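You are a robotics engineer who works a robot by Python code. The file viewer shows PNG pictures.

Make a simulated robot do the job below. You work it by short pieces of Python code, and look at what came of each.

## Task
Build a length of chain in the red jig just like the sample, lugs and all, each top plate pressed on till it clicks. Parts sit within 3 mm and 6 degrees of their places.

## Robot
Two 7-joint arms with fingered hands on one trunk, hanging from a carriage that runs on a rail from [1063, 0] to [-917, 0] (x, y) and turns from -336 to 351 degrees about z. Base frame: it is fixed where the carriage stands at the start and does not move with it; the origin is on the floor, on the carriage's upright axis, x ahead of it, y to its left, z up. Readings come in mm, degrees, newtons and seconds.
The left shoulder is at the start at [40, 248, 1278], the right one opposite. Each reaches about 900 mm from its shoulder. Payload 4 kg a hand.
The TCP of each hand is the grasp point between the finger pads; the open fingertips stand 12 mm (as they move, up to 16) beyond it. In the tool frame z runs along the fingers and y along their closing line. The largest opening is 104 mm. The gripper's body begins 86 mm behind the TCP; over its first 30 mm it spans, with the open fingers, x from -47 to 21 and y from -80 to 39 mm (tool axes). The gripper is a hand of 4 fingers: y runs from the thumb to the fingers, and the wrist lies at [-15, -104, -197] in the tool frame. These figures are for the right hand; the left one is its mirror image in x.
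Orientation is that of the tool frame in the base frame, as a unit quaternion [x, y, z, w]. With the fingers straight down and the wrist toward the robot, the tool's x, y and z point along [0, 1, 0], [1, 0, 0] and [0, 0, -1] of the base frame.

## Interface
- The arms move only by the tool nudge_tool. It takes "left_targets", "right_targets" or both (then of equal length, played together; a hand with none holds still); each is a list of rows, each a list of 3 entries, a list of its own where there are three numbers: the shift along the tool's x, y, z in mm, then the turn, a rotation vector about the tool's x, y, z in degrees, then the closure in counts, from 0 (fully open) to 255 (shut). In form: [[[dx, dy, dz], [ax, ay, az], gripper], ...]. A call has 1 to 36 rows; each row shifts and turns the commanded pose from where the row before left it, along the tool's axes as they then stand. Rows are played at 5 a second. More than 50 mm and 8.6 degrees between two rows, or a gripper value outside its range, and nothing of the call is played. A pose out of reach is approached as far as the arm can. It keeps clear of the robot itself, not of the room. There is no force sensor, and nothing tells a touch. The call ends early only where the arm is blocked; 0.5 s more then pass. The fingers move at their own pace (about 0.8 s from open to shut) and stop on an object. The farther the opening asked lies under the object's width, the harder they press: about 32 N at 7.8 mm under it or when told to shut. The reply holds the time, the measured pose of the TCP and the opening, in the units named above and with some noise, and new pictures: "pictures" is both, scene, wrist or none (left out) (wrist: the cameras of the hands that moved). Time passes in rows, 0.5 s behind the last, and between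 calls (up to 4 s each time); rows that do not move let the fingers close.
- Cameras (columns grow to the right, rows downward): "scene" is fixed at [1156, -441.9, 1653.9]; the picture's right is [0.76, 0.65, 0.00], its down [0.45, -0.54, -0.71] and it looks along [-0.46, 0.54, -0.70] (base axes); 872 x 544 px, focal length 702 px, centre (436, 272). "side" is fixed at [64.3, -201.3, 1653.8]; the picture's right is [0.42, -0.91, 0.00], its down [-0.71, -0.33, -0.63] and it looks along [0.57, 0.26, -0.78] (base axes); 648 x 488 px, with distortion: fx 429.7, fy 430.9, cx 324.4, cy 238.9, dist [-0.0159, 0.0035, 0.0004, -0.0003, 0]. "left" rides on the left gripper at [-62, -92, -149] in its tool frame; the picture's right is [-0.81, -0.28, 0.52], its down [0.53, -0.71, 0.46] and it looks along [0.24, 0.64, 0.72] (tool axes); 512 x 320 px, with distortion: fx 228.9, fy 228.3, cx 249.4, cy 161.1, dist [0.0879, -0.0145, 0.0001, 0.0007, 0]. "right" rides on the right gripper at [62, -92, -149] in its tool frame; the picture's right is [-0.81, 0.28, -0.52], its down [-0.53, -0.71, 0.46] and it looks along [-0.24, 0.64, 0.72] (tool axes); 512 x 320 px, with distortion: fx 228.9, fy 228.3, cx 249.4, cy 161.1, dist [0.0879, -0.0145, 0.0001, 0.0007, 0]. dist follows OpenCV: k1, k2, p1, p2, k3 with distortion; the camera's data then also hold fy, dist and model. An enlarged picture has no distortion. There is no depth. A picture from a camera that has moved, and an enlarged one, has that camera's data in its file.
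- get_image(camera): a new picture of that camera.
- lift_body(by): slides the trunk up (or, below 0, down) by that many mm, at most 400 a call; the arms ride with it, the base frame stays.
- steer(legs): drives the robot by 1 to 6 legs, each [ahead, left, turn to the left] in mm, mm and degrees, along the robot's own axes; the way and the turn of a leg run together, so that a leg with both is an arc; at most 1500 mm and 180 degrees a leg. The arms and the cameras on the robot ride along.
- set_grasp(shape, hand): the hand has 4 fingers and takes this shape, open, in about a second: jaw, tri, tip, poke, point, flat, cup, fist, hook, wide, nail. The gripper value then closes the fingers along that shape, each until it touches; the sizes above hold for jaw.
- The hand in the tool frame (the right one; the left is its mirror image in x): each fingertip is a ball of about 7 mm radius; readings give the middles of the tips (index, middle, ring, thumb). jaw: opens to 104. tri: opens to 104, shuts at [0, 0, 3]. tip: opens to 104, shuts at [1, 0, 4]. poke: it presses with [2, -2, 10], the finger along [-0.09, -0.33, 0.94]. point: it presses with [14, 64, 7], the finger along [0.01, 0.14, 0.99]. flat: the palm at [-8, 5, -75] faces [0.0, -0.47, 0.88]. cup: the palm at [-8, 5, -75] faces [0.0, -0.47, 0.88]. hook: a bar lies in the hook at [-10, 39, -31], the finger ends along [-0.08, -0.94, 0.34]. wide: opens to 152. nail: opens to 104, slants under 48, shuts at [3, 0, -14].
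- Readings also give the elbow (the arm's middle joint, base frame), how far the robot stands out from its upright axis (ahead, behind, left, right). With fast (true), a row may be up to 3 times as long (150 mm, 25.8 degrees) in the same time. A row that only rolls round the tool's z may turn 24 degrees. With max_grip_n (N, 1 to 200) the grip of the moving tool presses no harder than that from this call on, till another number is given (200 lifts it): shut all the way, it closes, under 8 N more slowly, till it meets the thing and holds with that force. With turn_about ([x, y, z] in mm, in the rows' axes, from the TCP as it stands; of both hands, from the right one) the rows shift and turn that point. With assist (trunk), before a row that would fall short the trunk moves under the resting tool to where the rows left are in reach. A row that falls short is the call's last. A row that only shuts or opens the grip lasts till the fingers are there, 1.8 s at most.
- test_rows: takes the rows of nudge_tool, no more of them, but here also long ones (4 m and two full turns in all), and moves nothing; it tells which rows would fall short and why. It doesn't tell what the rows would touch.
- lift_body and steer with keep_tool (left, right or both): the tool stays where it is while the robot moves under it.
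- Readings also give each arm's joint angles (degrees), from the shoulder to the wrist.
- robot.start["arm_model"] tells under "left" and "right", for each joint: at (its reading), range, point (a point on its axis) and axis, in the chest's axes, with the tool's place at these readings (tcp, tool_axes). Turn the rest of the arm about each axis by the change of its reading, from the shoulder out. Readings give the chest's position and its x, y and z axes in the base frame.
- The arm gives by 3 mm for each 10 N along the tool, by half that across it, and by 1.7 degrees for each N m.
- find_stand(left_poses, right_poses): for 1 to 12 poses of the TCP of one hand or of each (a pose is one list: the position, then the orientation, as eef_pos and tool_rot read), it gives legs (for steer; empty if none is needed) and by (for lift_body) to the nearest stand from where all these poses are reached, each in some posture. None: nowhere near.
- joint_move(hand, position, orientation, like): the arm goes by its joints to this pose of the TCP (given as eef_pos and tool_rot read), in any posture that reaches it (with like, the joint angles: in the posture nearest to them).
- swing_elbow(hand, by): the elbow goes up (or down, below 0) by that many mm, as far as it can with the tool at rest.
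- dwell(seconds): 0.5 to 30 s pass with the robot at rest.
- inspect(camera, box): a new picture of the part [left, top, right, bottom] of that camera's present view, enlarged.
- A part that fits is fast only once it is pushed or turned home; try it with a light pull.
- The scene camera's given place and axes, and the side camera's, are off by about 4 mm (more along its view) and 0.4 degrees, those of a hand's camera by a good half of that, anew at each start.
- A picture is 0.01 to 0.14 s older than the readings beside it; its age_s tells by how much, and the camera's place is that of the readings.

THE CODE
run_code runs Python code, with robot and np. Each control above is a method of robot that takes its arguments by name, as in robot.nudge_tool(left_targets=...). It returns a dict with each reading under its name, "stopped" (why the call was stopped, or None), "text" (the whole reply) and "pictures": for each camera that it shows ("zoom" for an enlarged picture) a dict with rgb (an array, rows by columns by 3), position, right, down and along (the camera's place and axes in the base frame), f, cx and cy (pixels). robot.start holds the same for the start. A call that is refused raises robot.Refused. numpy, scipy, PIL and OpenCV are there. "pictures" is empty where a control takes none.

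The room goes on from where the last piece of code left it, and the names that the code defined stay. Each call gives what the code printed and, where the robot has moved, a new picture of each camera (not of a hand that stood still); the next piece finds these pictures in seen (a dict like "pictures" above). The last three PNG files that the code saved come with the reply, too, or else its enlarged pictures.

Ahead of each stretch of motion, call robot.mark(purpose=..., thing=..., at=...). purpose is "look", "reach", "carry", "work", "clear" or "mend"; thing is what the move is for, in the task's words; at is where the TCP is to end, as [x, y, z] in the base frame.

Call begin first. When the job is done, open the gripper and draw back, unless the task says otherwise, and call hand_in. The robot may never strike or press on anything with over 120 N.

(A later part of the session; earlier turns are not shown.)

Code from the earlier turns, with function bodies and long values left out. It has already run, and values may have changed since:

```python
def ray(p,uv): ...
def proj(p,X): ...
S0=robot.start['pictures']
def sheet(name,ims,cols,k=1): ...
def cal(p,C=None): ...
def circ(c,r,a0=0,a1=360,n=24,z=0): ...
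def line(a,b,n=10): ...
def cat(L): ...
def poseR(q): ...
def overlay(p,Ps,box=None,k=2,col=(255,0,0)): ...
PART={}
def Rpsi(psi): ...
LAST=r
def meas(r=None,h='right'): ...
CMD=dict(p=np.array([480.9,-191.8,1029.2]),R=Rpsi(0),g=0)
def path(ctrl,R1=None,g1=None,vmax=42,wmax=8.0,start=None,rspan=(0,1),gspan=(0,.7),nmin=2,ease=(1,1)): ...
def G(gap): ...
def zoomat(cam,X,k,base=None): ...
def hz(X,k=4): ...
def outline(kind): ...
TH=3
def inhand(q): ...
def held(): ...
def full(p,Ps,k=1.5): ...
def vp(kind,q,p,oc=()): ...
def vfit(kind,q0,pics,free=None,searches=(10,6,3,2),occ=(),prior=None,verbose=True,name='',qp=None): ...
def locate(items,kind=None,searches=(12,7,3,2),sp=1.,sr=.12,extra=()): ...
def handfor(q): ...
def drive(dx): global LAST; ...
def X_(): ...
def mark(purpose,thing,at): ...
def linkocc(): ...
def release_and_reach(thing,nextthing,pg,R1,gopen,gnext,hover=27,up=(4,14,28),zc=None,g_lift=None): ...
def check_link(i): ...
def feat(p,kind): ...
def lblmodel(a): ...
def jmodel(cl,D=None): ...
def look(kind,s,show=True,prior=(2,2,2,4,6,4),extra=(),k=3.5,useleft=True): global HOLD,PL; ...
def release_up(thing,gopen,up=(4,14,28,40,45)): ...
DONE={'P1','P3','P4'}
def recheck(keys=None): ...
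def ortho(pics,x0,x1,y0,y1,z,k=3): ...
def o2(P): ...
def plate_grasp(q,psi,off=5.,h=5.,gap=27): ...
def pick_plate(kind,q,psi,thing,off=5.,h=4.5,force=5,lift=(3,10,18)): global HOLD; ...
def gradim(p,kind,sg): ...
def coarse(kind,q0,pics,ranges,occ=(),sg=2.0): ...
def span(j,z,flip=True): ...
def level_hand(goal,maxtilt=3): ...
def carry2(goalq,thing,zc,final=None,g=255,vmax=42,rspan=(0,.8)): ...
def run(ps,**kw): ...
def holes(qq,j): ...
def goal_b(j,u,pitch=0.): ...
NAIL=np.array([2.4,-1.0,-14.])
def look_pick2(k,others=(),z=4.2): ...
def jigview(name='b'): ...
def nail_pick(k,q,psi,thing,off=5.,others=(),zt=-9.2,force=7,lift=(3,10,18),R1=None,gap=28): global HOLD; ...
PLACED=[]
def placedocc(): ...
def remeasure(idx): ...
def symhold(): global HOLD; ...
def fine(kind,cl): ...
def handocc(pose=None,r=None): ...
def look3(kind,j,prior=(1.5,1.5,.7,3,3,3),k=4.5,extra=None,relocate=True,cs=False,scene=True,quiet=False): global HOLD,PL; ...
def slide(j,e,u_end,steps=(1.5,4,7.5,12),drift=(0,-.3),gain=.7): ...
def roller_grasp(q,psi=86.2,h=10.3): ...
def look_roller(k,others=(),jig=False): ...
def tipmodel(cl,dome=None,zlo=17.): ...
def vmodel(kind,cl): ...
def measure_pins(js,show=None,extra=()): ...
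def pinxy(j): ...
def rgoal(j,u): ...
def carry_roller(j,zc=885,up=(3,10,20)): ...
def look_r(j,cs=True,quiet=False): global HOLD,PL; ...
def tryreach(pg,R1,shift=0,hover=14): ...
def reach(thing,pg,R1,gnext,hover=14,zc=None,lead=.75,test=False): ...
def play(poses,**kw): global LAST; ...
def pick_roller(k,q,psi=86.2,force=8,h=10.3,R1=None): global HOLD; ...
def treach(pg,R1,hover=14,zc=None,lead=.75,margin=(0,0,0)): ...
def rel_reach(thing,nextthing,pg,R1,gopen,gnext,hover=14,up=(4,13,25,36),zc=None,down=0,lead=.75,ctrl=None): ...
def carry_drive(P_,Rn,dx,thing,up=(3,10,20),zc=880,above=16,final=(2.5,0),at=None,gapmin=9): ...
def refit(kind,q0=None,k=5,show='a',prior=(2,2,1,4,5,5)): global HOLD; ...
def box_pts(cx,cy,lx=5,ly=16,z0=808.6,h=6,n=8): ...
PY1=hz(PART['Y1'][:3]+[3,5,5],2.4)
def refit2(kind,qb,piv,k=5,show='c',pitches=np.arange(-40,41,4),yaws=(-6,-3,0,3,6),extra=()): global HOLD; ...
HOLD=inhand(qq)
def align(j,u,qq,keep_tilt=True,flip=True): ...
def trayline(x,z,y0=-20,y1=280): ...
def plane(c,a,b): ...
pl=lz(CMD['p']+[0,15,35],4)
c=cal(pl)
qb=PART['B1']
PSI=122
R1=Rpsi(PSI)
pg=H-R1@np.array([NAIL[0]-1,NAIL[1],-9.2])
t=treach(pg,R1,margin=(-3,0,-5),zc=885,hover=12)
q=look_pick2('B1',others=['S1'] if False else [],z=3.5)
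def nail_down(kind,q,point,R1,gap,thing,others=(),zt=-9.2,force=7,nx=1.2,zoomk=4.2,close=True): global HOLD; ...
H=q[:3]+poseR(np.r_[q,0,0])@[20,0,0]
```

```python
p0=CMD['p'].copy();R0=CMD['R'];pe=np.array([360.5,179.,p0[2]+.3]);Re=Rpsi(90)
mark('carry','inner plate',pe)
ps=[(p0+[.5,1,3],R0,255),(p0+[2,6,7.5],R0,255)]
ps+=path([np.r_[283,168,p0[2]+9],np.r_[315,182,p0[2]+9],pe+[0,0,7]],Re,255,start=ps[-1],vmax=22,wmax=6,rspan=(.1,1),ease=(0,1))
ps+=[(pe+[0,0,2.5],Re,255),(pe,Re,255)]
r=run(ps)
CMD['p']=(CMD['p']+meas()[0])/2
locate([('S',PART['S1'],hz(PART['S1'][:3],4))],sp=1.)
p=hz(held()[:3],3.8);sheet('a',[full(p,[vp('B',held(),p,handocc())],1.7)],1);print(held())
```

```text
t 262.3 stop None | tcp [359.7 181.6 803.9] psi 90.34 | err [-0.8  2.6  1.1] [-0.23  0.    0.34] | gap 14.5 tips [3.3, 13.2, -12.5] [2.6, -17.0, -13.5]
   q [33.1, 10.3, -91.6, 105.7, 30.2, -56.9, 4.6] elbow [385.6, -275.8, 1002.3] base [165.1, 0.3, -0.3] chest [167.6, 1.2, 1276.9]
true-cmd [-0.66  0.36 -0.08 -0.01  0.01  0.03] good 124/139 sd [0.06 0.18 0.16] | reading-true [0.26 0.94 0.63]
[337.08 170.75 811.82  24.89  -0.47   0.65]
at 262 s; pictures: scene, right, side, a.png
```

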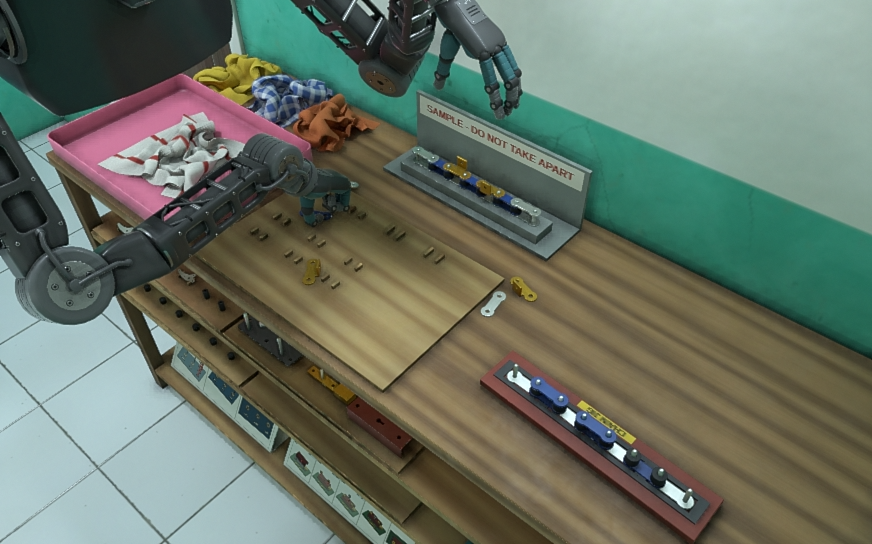

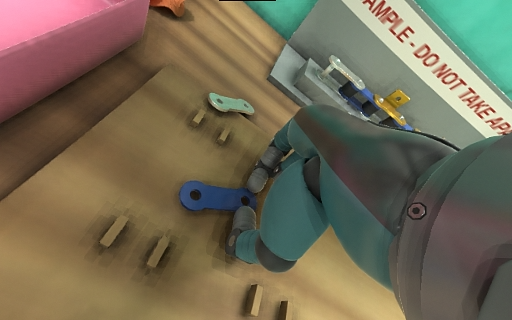

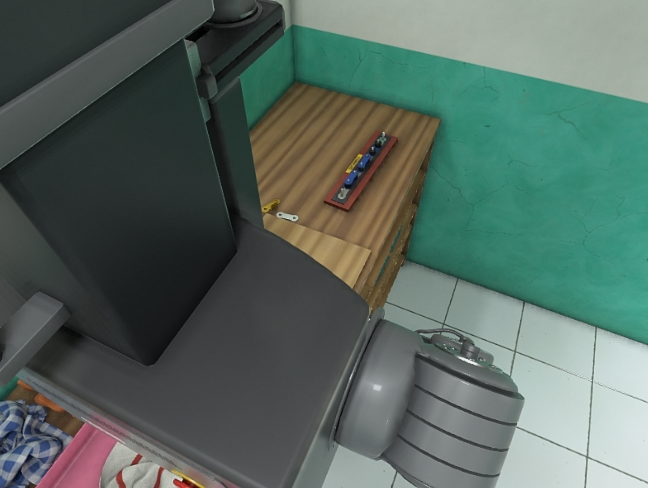

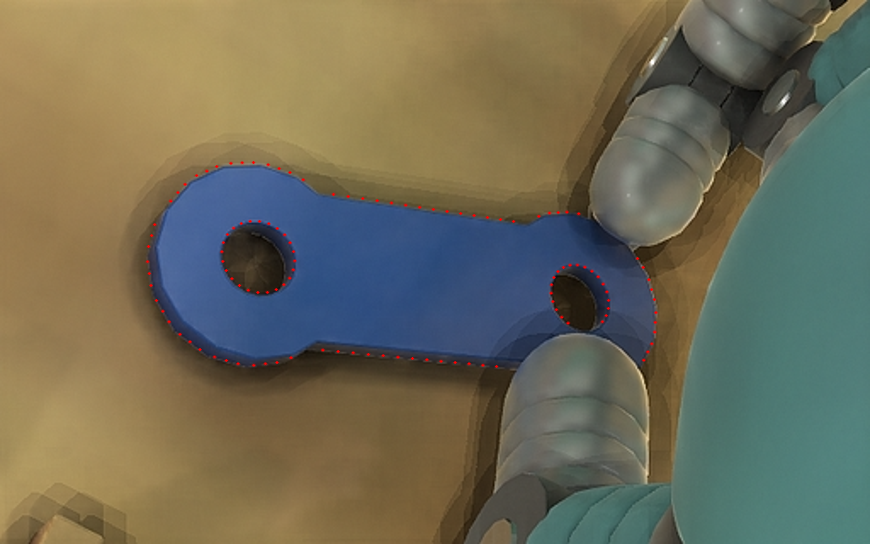

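```python
PART['B1']=np.r_[held()[:2],811.6,held()[3]]
p0=CMD['p'].copy();R0=CMD['R'];pg,R1=plate_grasp(PART['B1'],PART['B1'][3]+90,off=2.3,h=7.8)
mark('reach','inner plate',pg)
ps=[(p0,R0,G(34)),(p0+[0,0,4],R0,G(34))]
ps+=path([p0+[-3,-1,10],pg+[0,0,9],pg+[0,0,7]],R1,G(28),start=ps[-1],vmax=15,wmax=7,ease=(0,1),gspan=(.4,.9))
r=run(ps)
q=look_pick2('B1',others=['S1'] if False else [],z=4.2) if False else None
CMD['p']=(CMD['p']+meas()[0])/2
locate([('S',PART['S1'],hz(PART['S1'][:3],4))],sp=1.)
p=hz(PART['B1'][:3],4.2);q1=coarse('B',np.r_[PART['B1'],0,0],[p],{0:(3,.4),1:(3,.4),3:(6,2)},handocc())
q=vfit('B',q1[:4],[p],free=[0,1,2,3],occ=handocc(),searches=(4,2),prior=[3,3,.3,3]);PART['B1']=np.r_[q[:2],811.6,q[3]]
sheet('a',[full(p,[vp('B',q,p,handocc())],1.7)],1)
```

```text
t 264.9 stop None | tcp [337.  170.9 808.3] psi 114.96 | err [ 0.25 -0.8  -1.1 ] [-0.06 -0.25  0.07] | gap 27.0 tips [2.7, 20.9, -12.6] [2.3, -21.6, -15.0]
   q [42.6, 8.8, -96.9, 103.8, 53.4, -54.0, -20.8] elbow [425.3, -268.5, 1037.4] base [165.1, 0.3, -0.3] chest [167.6, 1.1, 1276.9]
true-cmd [ 0.09 -0.48 -0.6  -0.01 -0.    0.  ] good 45/49 sd [0.09 0.24 0.18] | reading-true [0.04 0.07 0.05]
B [337.54 171.02 811.34  24.55] good ['67/74'] sd [0.03 0.12 0.16 0.13]
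at 265 s; pictures: scene, right, side, a.png
```

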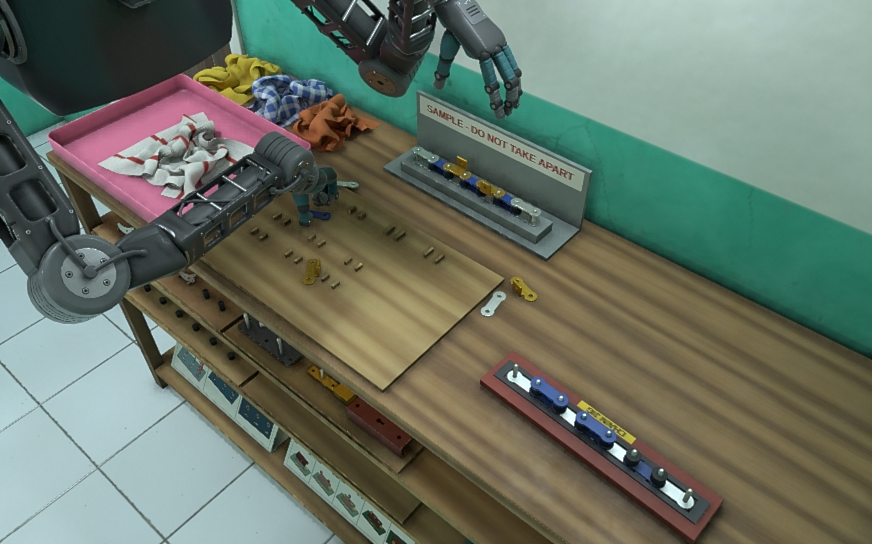

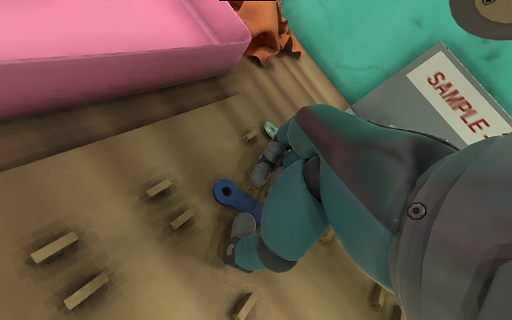

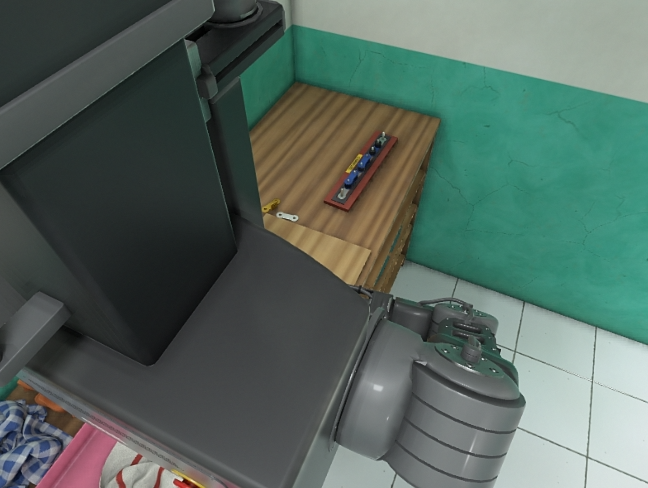

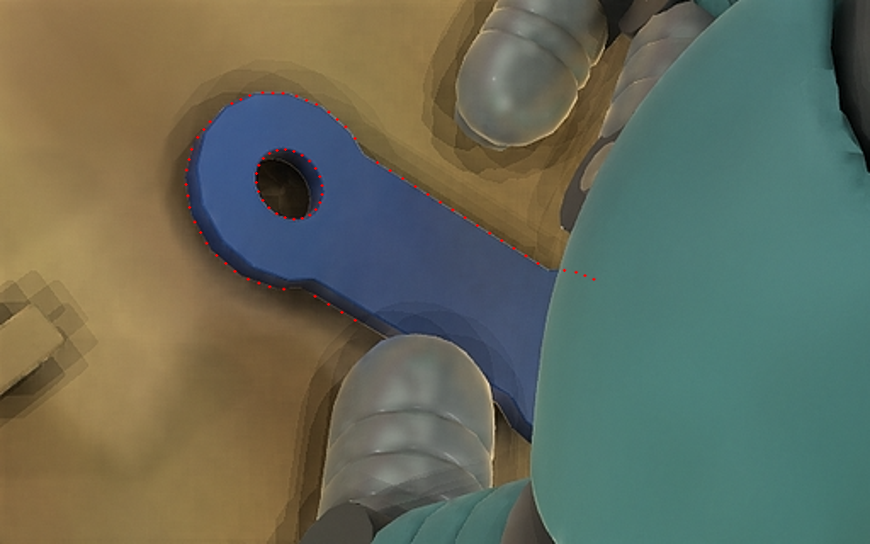

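```python
ZLO=18;measure_pins([5,6])
q=PART['B1'].copy()
qq=nail_down('B',q,q[:3],Rpsi(q[3]+90),28,'inner plate',nx=-.5,zoomk=4.5)
assert 9<LAST['right_finger_gap']<15.5
P1=CMD['p'].copy();R1=CMD['R'];mark('carry','inner plate',P1+[0,0,18])
r=play([(P1+[0,0,z],R1,255) for z in(3,10,18)]);DONE.add('B1')
qq=refit2('B',held(),0,pitches=np.arange(-12,13,4),yaws=(-3,0,3),show='b')
```

```text
5 [ 0.27 -0.08] 6 [-0.01  0.01] | in jig: [[-0.23, -0.4], [-0.25, -0.59]]
t 266.1 stop None | tcp [336.  170.7 803.3] psi 114.96 | err [-0.67 -1.02 -0.1 ] [-0.06 -0.25  0.41] | gap 26.9 tips [2.7, 20.9, -12.6] [2.3, -21.6, -15.0]
   q [42.2, 8.6, -97.1, 102.9, 53.2, -53.5, -21.2] elbow [423.7, -267.1, 1035.4] base [165.1, 0.3, -0.3] chest [167.6, 1.1, 1276.9]
true-cmd [ 0.1  -0.48  0.66  0.01 -0.    0.01] good 70/74 sd [0.03 0.16 0.23] | reading-true [-0.77 -0.54 -0.76]
tcp - wanted [ 0.1  -0.48  1.66]
t 267.9 stop None | tcp [335.9 170.7 802.8] psi 114.96 | err [-0.87 -0.54  0.4 ] [-0.06 -0.25  0.41] | gap 10.1 tips [3.0, 12.3, -12.6] [3.8, -15.9, -13.9]
   q [42.2, 8.6, -97.2, 102.9, 53.2, -53.4, -21.2] elbow [423.7, -267.1, 1035.4] base [165.1, 0.3, -0.3] chest [167.7, 1.1, 1276.9]
B [338.03 169.4  811.3   24.54  -0.74  -0.24] good ['61/66'] sd [0.05 0.15 0.22 0.33 0.32 0.43]
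hold [-0.39 -2.21 -8.9 ]
t 268.9 stop None | tcp [335.7 172.9 820.2] psi 114.60 | err [-1.07  1.66 -0.2 ] [-0.09 -0.14  0.05] | gap 10.0 tips [3.0, 12.3, -12.6] [3.8, -15.9, -13.9]
   q [42.9, 8.7, -96.2, 105.1, 53.0, -55.3, -19.1] elbow [428.8, -265.3, 1037.7] base [165.1, 0.3, -0.3] chest [167.6, 1.2, 1276.9]
[(np.float64(0.92), [25.0, -1.0, -4.0]), (np.float64(0.75), [22.0, -1.0, -8.0]), (np.float64(0.75), [28.0, -1.0, -4.0]), (np.float64(0.71), [25.0, -1.0, -8.0])]
b [337.95 169.12 829.29  23.96  -0.2   -4.13] good ['97/115'] sd [0.04 0.25 0.38 0.29 0.34 0.41]
hold [-0.2  -2.42 -8.89]
at 269 s; pictures: scene, right, side, a.png, b.png
```

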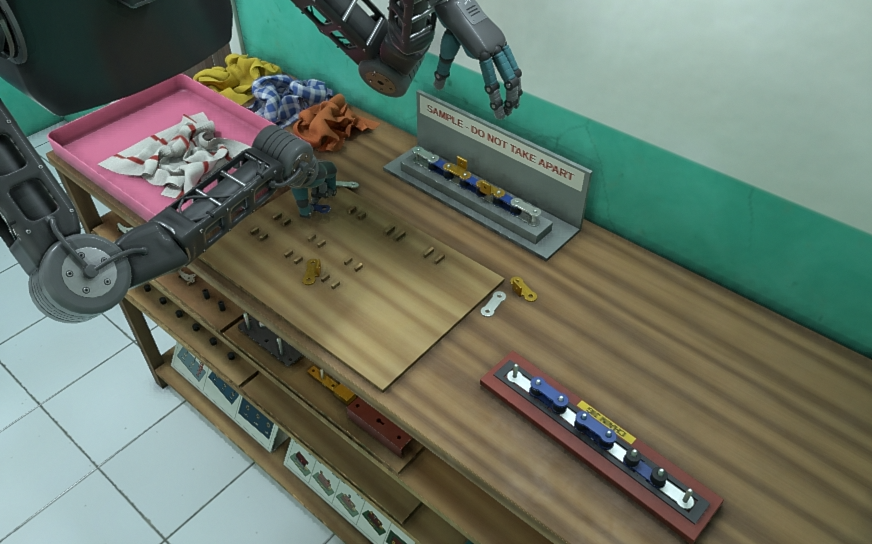

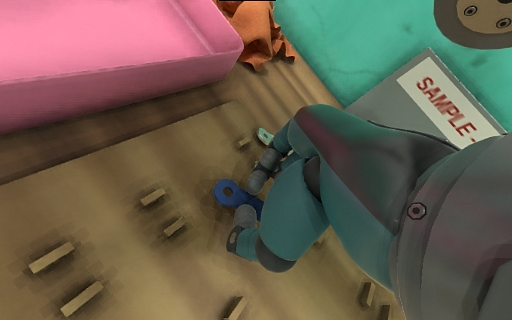

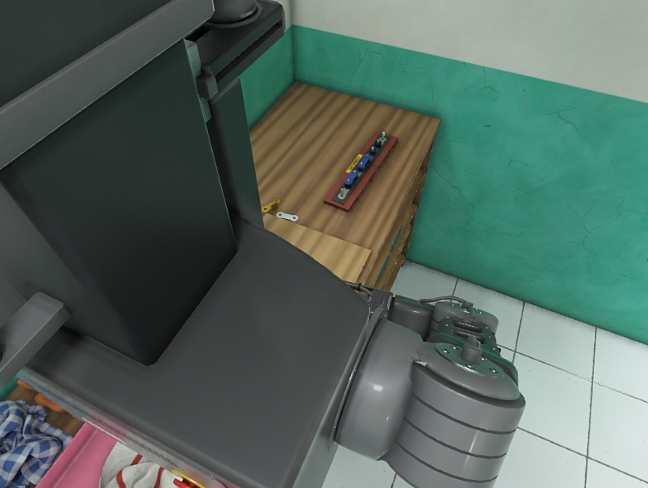

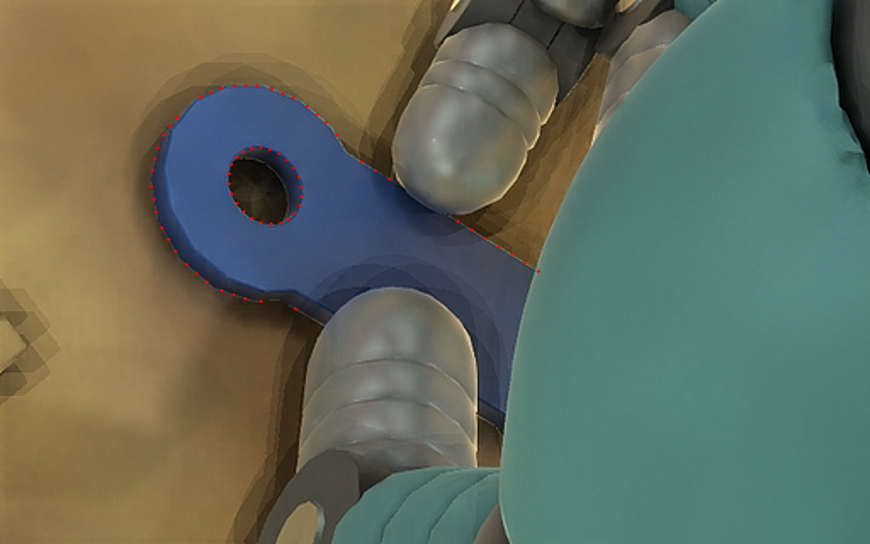

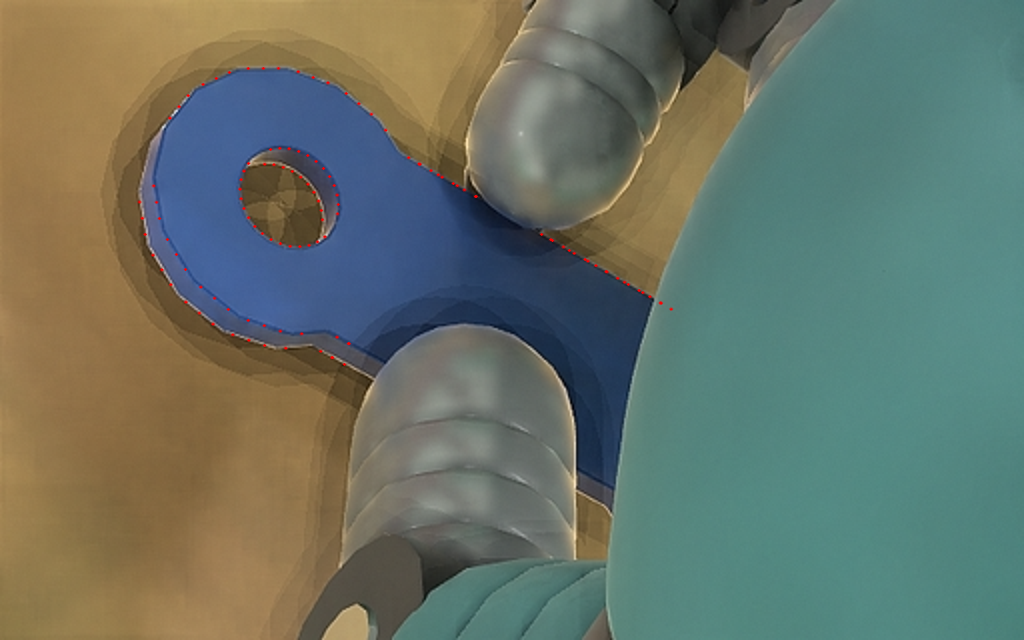

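```python
symhold()
P_,Rn=handfor(goal_b(5,32.5))
r=carry_drive(P_,Rn,350,'inner plate',up=(),zc=872,above=24,at=P_-[0,0,15],gapmin=8)
qq,e=look3('B',5,cs=True,scene=False)
```

```text
t 271.7 stop None | tcp [705.5  93.6 867.9] psi 86.78 | err [-1.85  1.92  0.45] [-0.01 -0.11  0.23] | gap 10.0 tips [3.0, 12.3, -12.6] [3.8, -15.9, -13.9]
   q [56.5, 7.8, -70.4, 62.2, 82.6, -59.7, -44.4] elbow [482.8, -261.7, 1107.5] base [165.1, 0.2, -0.3] chest [166.8, 0.6, 1278.4]
t 274.3 stop None | tcp [1052.5   94.2  868.2] psi 86.78 | err [-0.86  1.26  0.38] [-0.13 -0.22  0.23] | gap 10.0 tips [3.0, 12.3, -12.6] [3.8, -15.9, -13.9]
   q [56.4, 7.9, -70.5, 62.4, 82.4, -59.6, -44.2] elbow [828.8, -264.6, 1105.8] base [511.9, -2.8, -0.2] chest [513.6, 1.1, 1277.5]
t 276.2 stop None | tcp [1056.2   92.   843.4] psi 86.79 | err [-1.15  0.32 -0.05] [-0.25 -0.21  0.24] | gap 10.0 tips [3.0, 12.3, -12.6] [3.8, -15.9, -13.9]
   q [55.0, 6.2, -70.2, 57.8, 82.7, -58.2, -48.0] elbow [826.7, -253.9, 1098.3] base [512.4, -2.8, -0.2] chest [513.7, 1.1, 1277.5]
true-cmd [-0.25  0.45  0.36 -0.01 -0.06  0.12] good 136/144 sd [0.05 0.07 0.14] | reading-true [-0.32 -0.29 -0.38]
left off [-0.07 -0.32  0.48 -0.04  0.01  0.04] good 208/208 sd [0.24 0.2  0.27]
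hand only [1057.25   89.89  852.57  175.93    0.45    2.11] good ['100/115'] sd [0.08 0.2  0.34 0.32 0.31 0.45]
b [1057.3    90.36  851.83  176.36    0.19    1.58] good ['89/115', '125/130'] sd [0.03 0.02 0.04 0.08 0.21 0.14]
slip [-0.12  0.57  0.79] hold [-0.32 -1.85 -8.1 ]
hole underside - pin base (s,t,z): [-0.73  0.99 31.49] [-0.73  1.26 32.59]
at 276 s; pictures: scene, right, left, side, a.png
```

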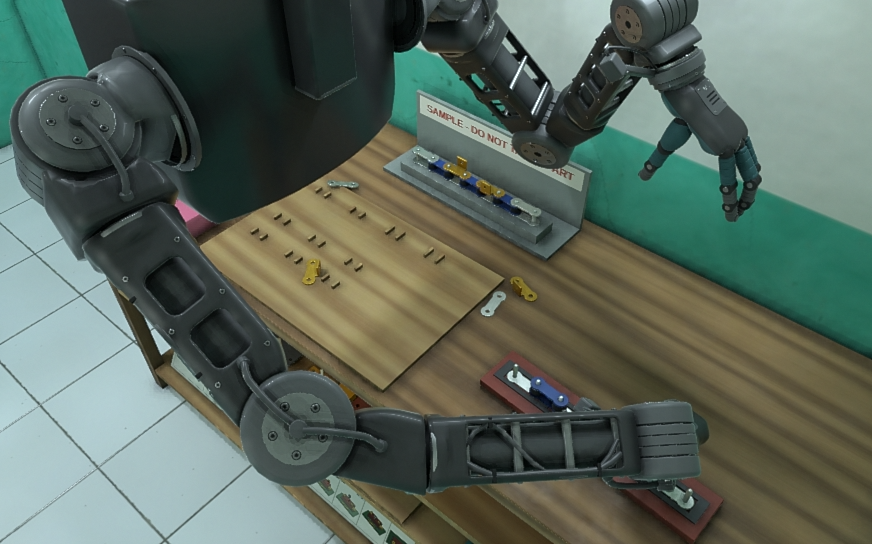

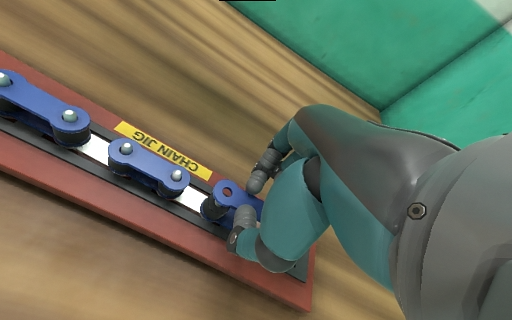

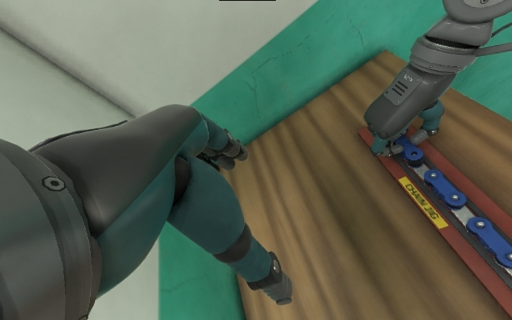

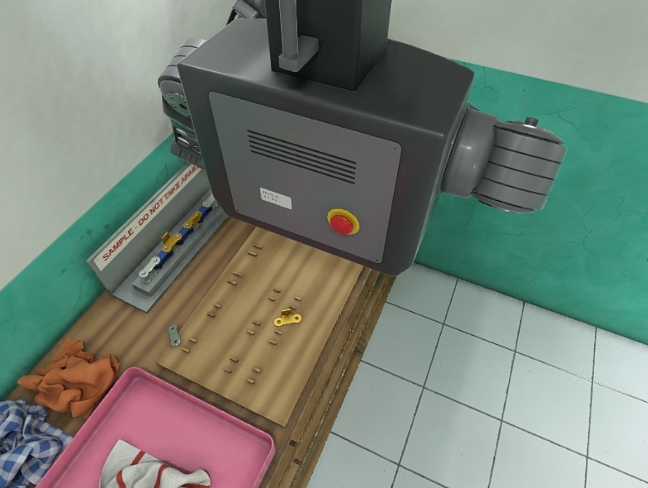

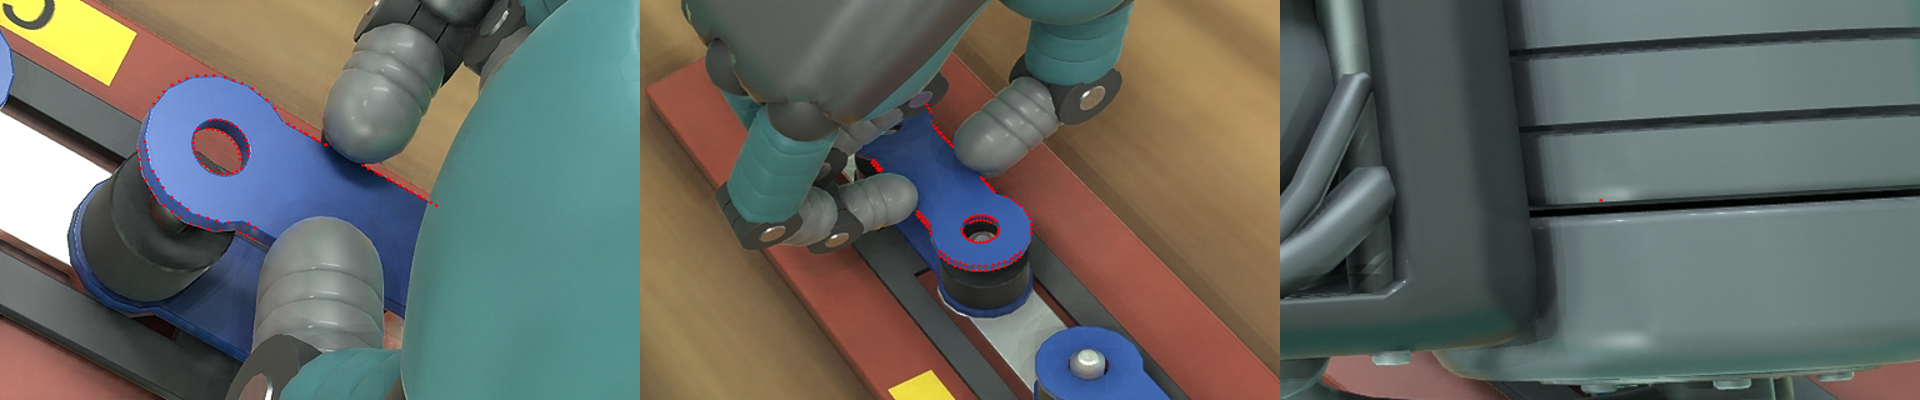

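```python
r=slide(5,e,17.6,steps=(2,4.5,7,10.5),drift=(0,-.1),gain=1.)
qq,e=look3('B',5,cs=True,scene=False,prior=(1.5,1.5,1,3,3,6))
```

```text
t 277.7 stop None | tcp [1057.    91.5  829.7] psi 86.78 | err [-0.17  0.48  0.36] [-0.12 -0.15  0.11] | gap 10.0 tips [3.0, 12.3, -12.6] [3.8, -15.9, -13.9]
   q [54.1, 5.2, -70.0, 55.1, 82.8, -57.4, -50.4] elbow [822.2, -248.3, 1097.5] base [512.4, -2.8, -0.2] chest [513.7, 1.1, 1277.5]
true-cmd [ 0.24 -0.24 -0.75 -0.02 -0.04  0.06] good 124/128 sd [0.04 0.07 0.13] | reading-true [-0.41  0.71  1.1 ]
left off [ 0.01 -0.32  0.41 -0.03  0.01  0.03] good 217/217 sd [0.24 0.2  0.27]
hand only [1058.22   88.63  836.96  176.85   -0.16   -0.6 ] good ['78/96'] sd [0.09 0.27 0.45 0.4  0.42 0.57]
b [1058.25   88.82  836.65  176.52   -0.21   -0.02] good ['79/88', '93/95'] sd [0.03 0.02 0.04 0.09 0.27 0.15]
slip [-0.07 -0.03 -0.01] hold [-0.39 -1.89 -8.11]
hole underside - pin base (s,t,z): [ 0.23 -0.52 16.86] [ 0.25 -0.14 16.85]
at 278 s; pictures: scene, right, side, a.png
```

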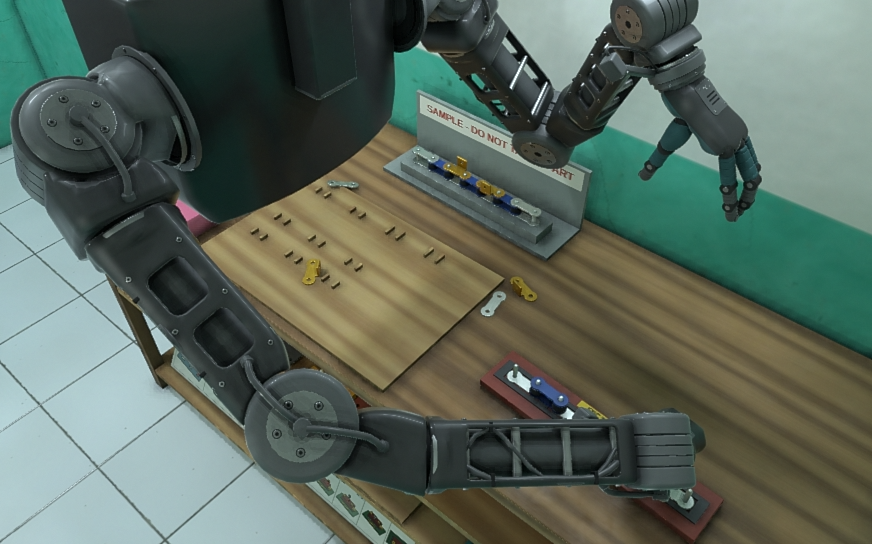

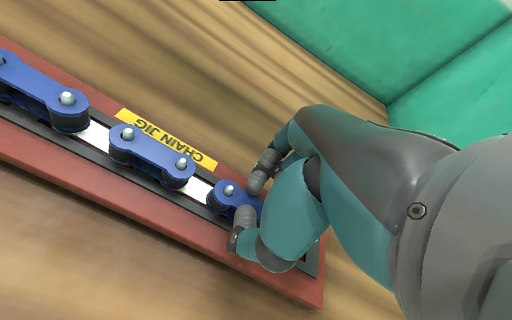

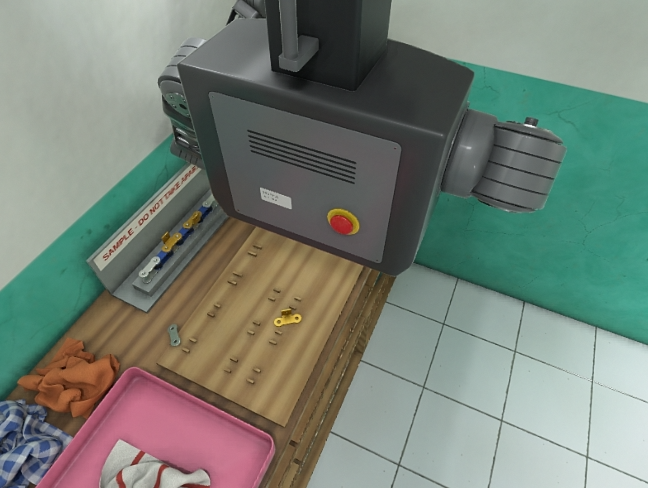

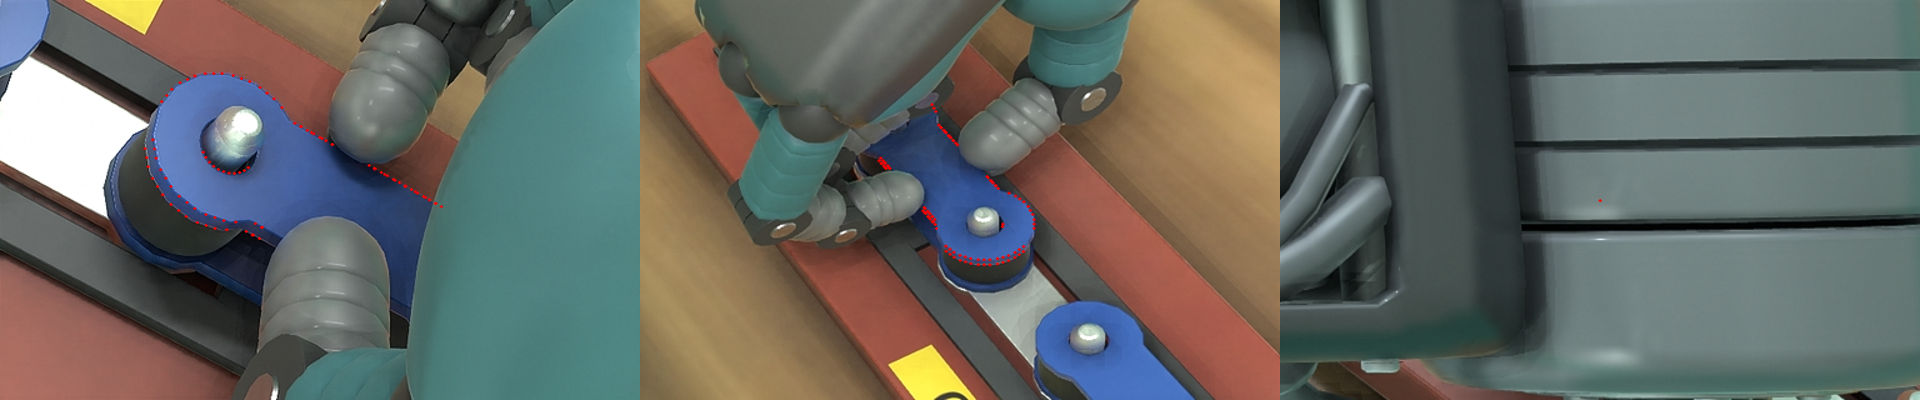

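```python
PLACED.append(('B',span(5,20)))
def lugpts(q,w=11,y0=14,y1=17,h=17,hz_=9,hr=2.75):
    L=[]
    for x in(-w,w):
        for y in(y0,y1): L.append(np.linspace([x,y,-3 if y==y1 else 0],[x,y,h],12))
        L.append(np.linspace([x,8.5,0],[x,y0,0],5));L.append(np.linspace([x,y0,h],[x,y1,h],3))
    for y in(y0,y1):
        L.append(np.linspace([-w,y,h],[w,y,h],12));a=np.linspace(0,2*np.pi,16);L.append(np.stack([hr*np.cos(a),0*a+y,hz_+hr*np.sin(a)],1))
    L.append(np.linspace([-w,y1,-3],[w,y1,-3],12))
    q=np.r_[q,0,0][:6];return np.vstack(L)@poseR(q).T+q[:3]
z1=zoomat('scene',PART['Y1'][:3],6,S0['scene']);z2=zoomat('scene',PART['Y2'][:3],6,S0['scene'])
def cropo(pp,X,W,k=4,w=70,h=60):
    uv=proj(cal(pp),X)[0];return overlay(pp,W,box=[int(uv[0]-w),int(uv[1]-h),int(uv[0]+w),int(uv[1]+h)],k=k)
sheet('a',[cropo(z1,PART['Y1'][:3]+[5,5,5],[lugpts(PART['Y1'])],6),cropo(z2,PART['Y2'][:3]+[0,-5,5],[lugpts(PART['Y2'])],6)],2)
sheet('b',[full(PY1,[lugpts(PART['Y1']),vp('Y',PART['Y1'],PY1)],2.5)],1)
```

```text
at 278 s; pictures: a.png, b.png
```

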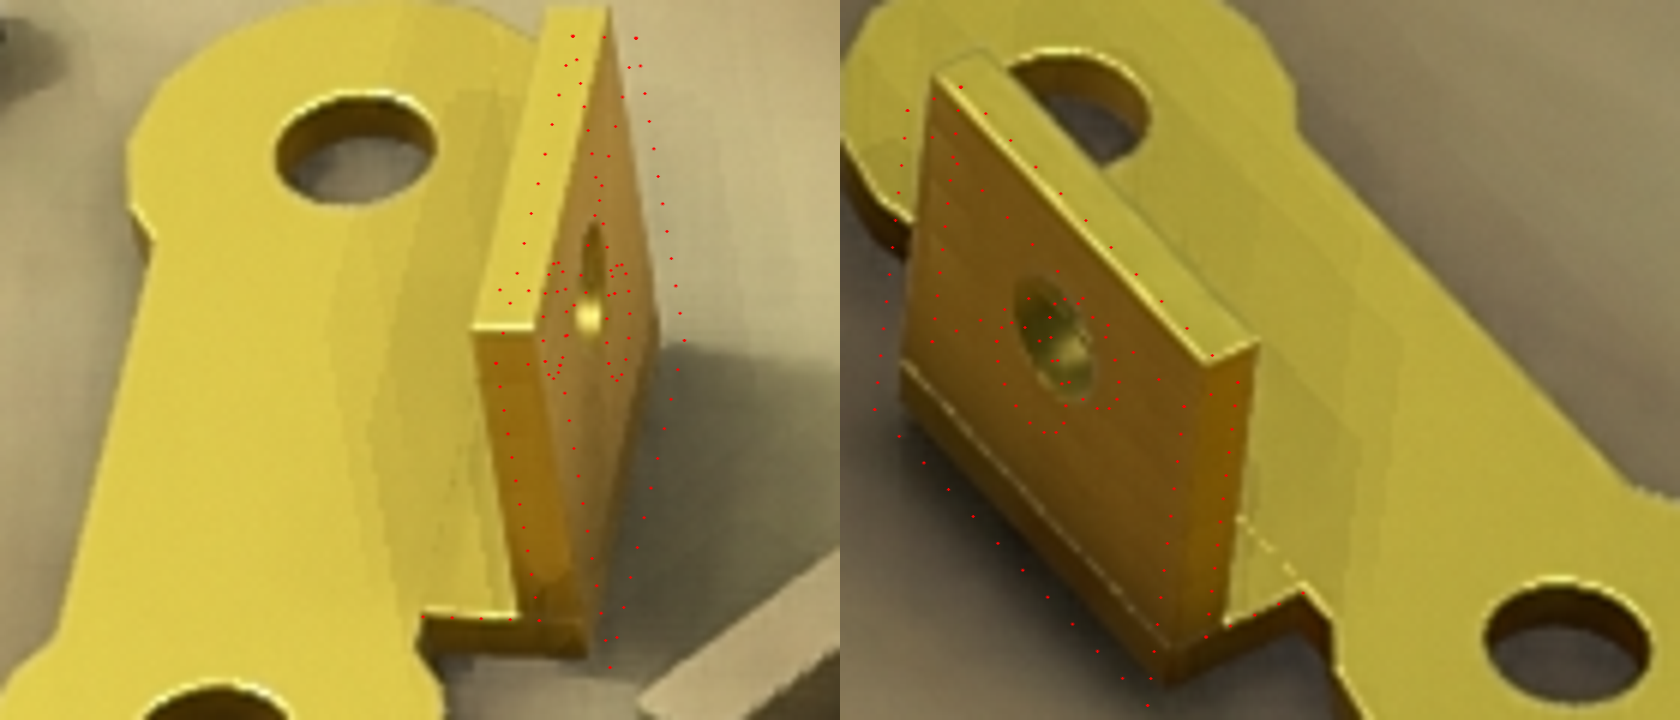

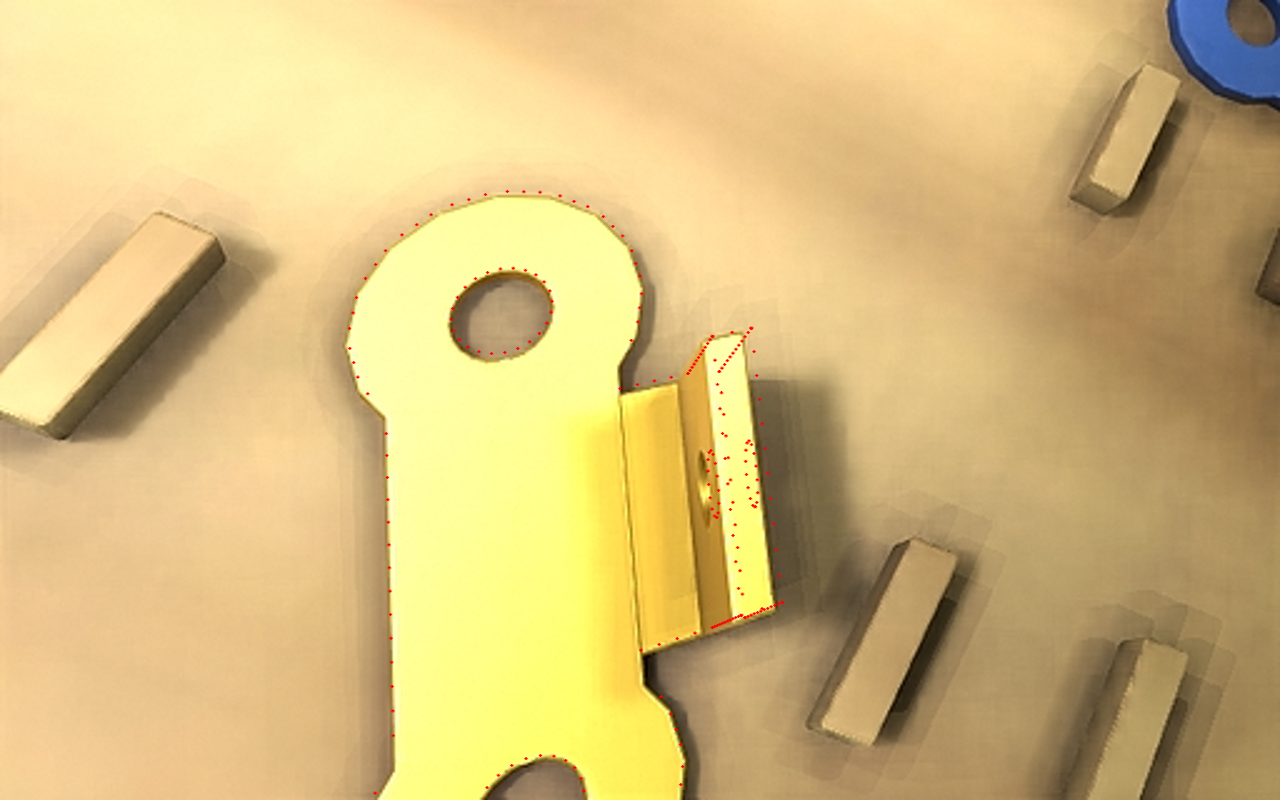

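```python
kw=dict(y0=13,y1=16,h=19,hz_=10.5,hr=3)
sheet('a',[cropo(z1,PART['Y1'][:3]+[5,5,5],[lugpts(PART['Y1'],**kw)],6),cropo(z2,PART['Y2'][:3]+[0,-5,5],[lugpts(PART['Y2'],**kw)],6)],2)
```

```text
at 278 s; pictures: a.png
```

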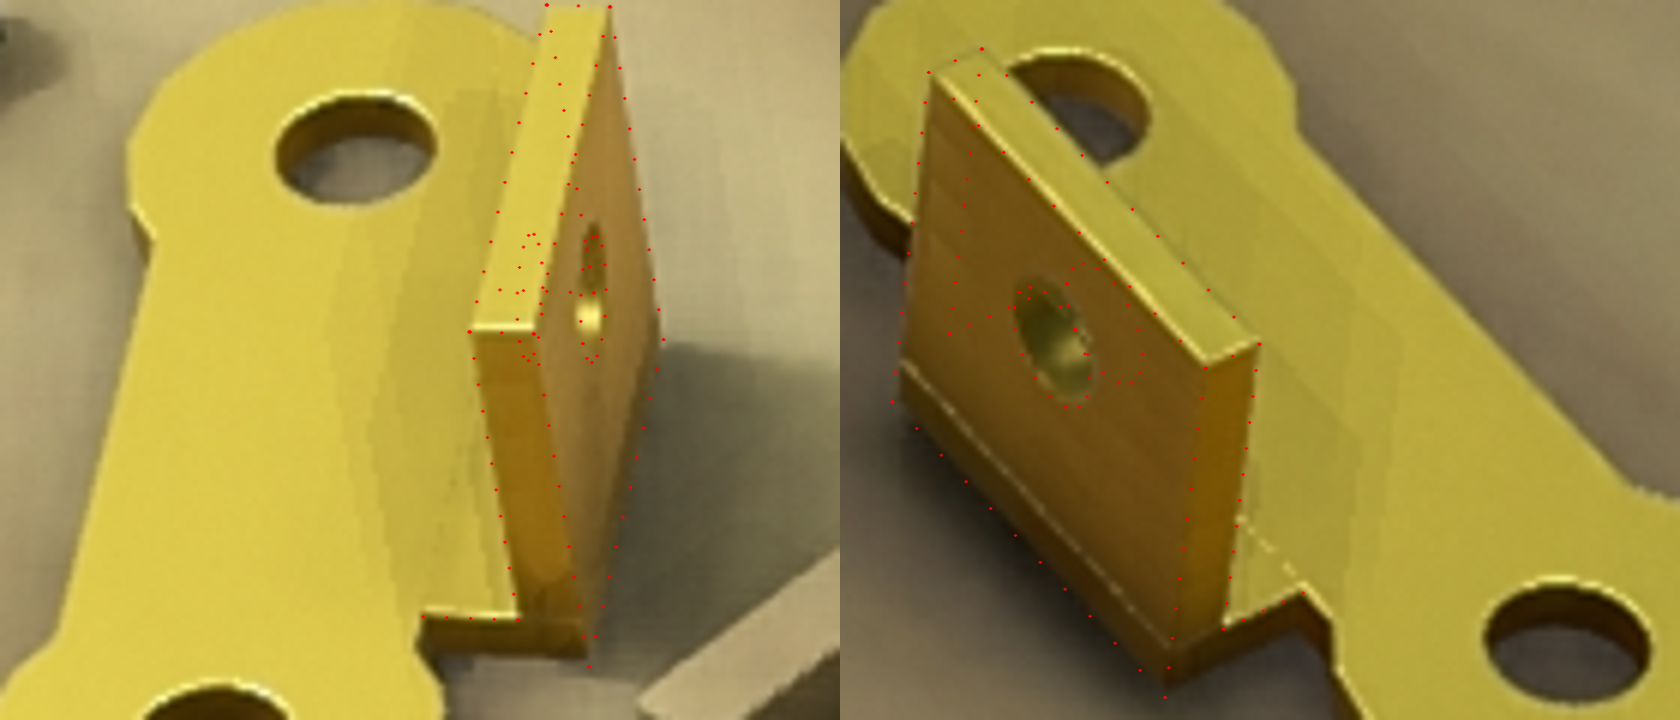

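```python
def raybox(cl,P,lo,hi):
    d=P-cl;d=np.where(abs(d)<1e-9,1e-9,d);t1=(np.array(lo)-cl)/d;t2=(np.array(hi)-cl)/d
    tn=np.minimum(t1,t2).max(1);tf=np.maximum(t1,t2).min(1);return (tn<tf)&(tn<.999)
def finey(cl):
    P,T=outline('Y');L=[(P,T),line((-12.5,-8.5,0),(12.5,-8.5,0),25),line((11,9,0),(11,12.5,0),4),line((-11,12.5,0),(-11,9,0),4)]
    P,T=cat(L);N=np.stack([T[:,1],-T[:,0],0*T[:,0]],1);d=cl-P;vis=(d*N).sum(1)/np.linalg.norm(d,axis=1)
    k=(vis<.02)|(vis>.22);L=[(P[k],T[k]),(P[vis>.22]-[0,0,TH],T[vis>.22])]
    for x in(-20,20):
        P,T=circ((x,0),3.75,n=32);N=-(P-[x,0,0])/3.75;d=cl-P;vis=(d*N).sum(1)/np.linalg.norm(d,axis=1)
        k=(vis<.02)|(vis>.22);L+=[(P[k],T[k]),(P[vis>.45]-[0,0,TH],T[vis>.45])]
    P,T=cat(L);k=~raybox(cl,P,(-11.6,12.6,.3),(11.6,16.6,19.6))&~((P[:,2]<-1)&raybox(cl,P,(-11.5,8,-2.9),(11.5,16.5,0)))
    L=[(P[k],T[k])];c=np.array([0,14.5,9.5]);d=(cl-c)/np.linalg.norm(cl-c)
    for sy,y in((-1,13),(1,16)):
        L.append(line((-10,y,19),(10,y,19),14))
        for sx in(-1,1):
            fy,fx=sy*(cl[1]-y)>0,sx*cl[0]-11>0
            if (fy!=fx) or (fy and fx and min(abs(d[0]),abs(d[1]))>.2): L.append(line((11*sx,y,2),(11*sx,y,18),12))
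    for sx in(-1,1): L.append(line((11*sx,13.7,19),(11*sx,15.3,19),2))
    if cl[1]>30: L.append(line((-10,16,-TH),(10,16,-TH),12))
    return cat(L)
_vm4=vmodel
def vmodel(kind,cl): return finey(cl) if kind=='y' else _vm4(kind,cl)
print('TH',TH,[G(g) for g in(0,15,20,28,31,62,72)])
for k,zz_ in(('Y1',z1),('Y2',z2)):
    print(k,vfit('y',PART[k],[zz_],free=[0,1,3],searches=(3,2))-PART[k])
sheet('a',[cropo(z1,PART['Y1'][:3]+[3,3,5],[vp('y',PART['Y1'],z1)],3,130,110),cropo(z2,PART['Y2'][:3]+[0,-5,5],[vp('y',PART['Y2'],z2)],3,130,110)],2)
LUGP=np.array([2.6,-1.2,-14.2])
def lug_grasp(q,psi,hl=11.):
    R=Rpsi(psi);c=np.array(q[:3])+poseR(np.r_[q,0,0][:6])@[0,14.5,hl];return c-R@LUGP,R
pg,R1=lug_grasp(PART['Y2'],PART['Y2'][3]-90);print(pg,treach(pg,R1,hover=20,zc=890,lead=.9,margin=(-3,4,-5)))
```

```text
TH 3 [255, 218, 206, 186, 179, 103, 78]
y [443.56  62.72 811.53 -52.28] good ['248/256'] sd [0.02 0.03 0.07]
Y1 [-0.11  0.11  0.   -0.04]
y [738.45 270.84 802.63 160.72] good ['250/261'] sd [0.02 0.02 0.07]
Y2 [-0.05  0.16  0.   -0.14]
[736.6  257.26 799.43] every row is in reach right fingertips at the last pose, as now bent (base frame): [[734.0, 274.0, 807.0], [740.0, 257.0, 852.0], [756.0, 249.0, 860.0], [724.0, 247.0, 80
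at 278 s; pictures: scene, side, a.png
```

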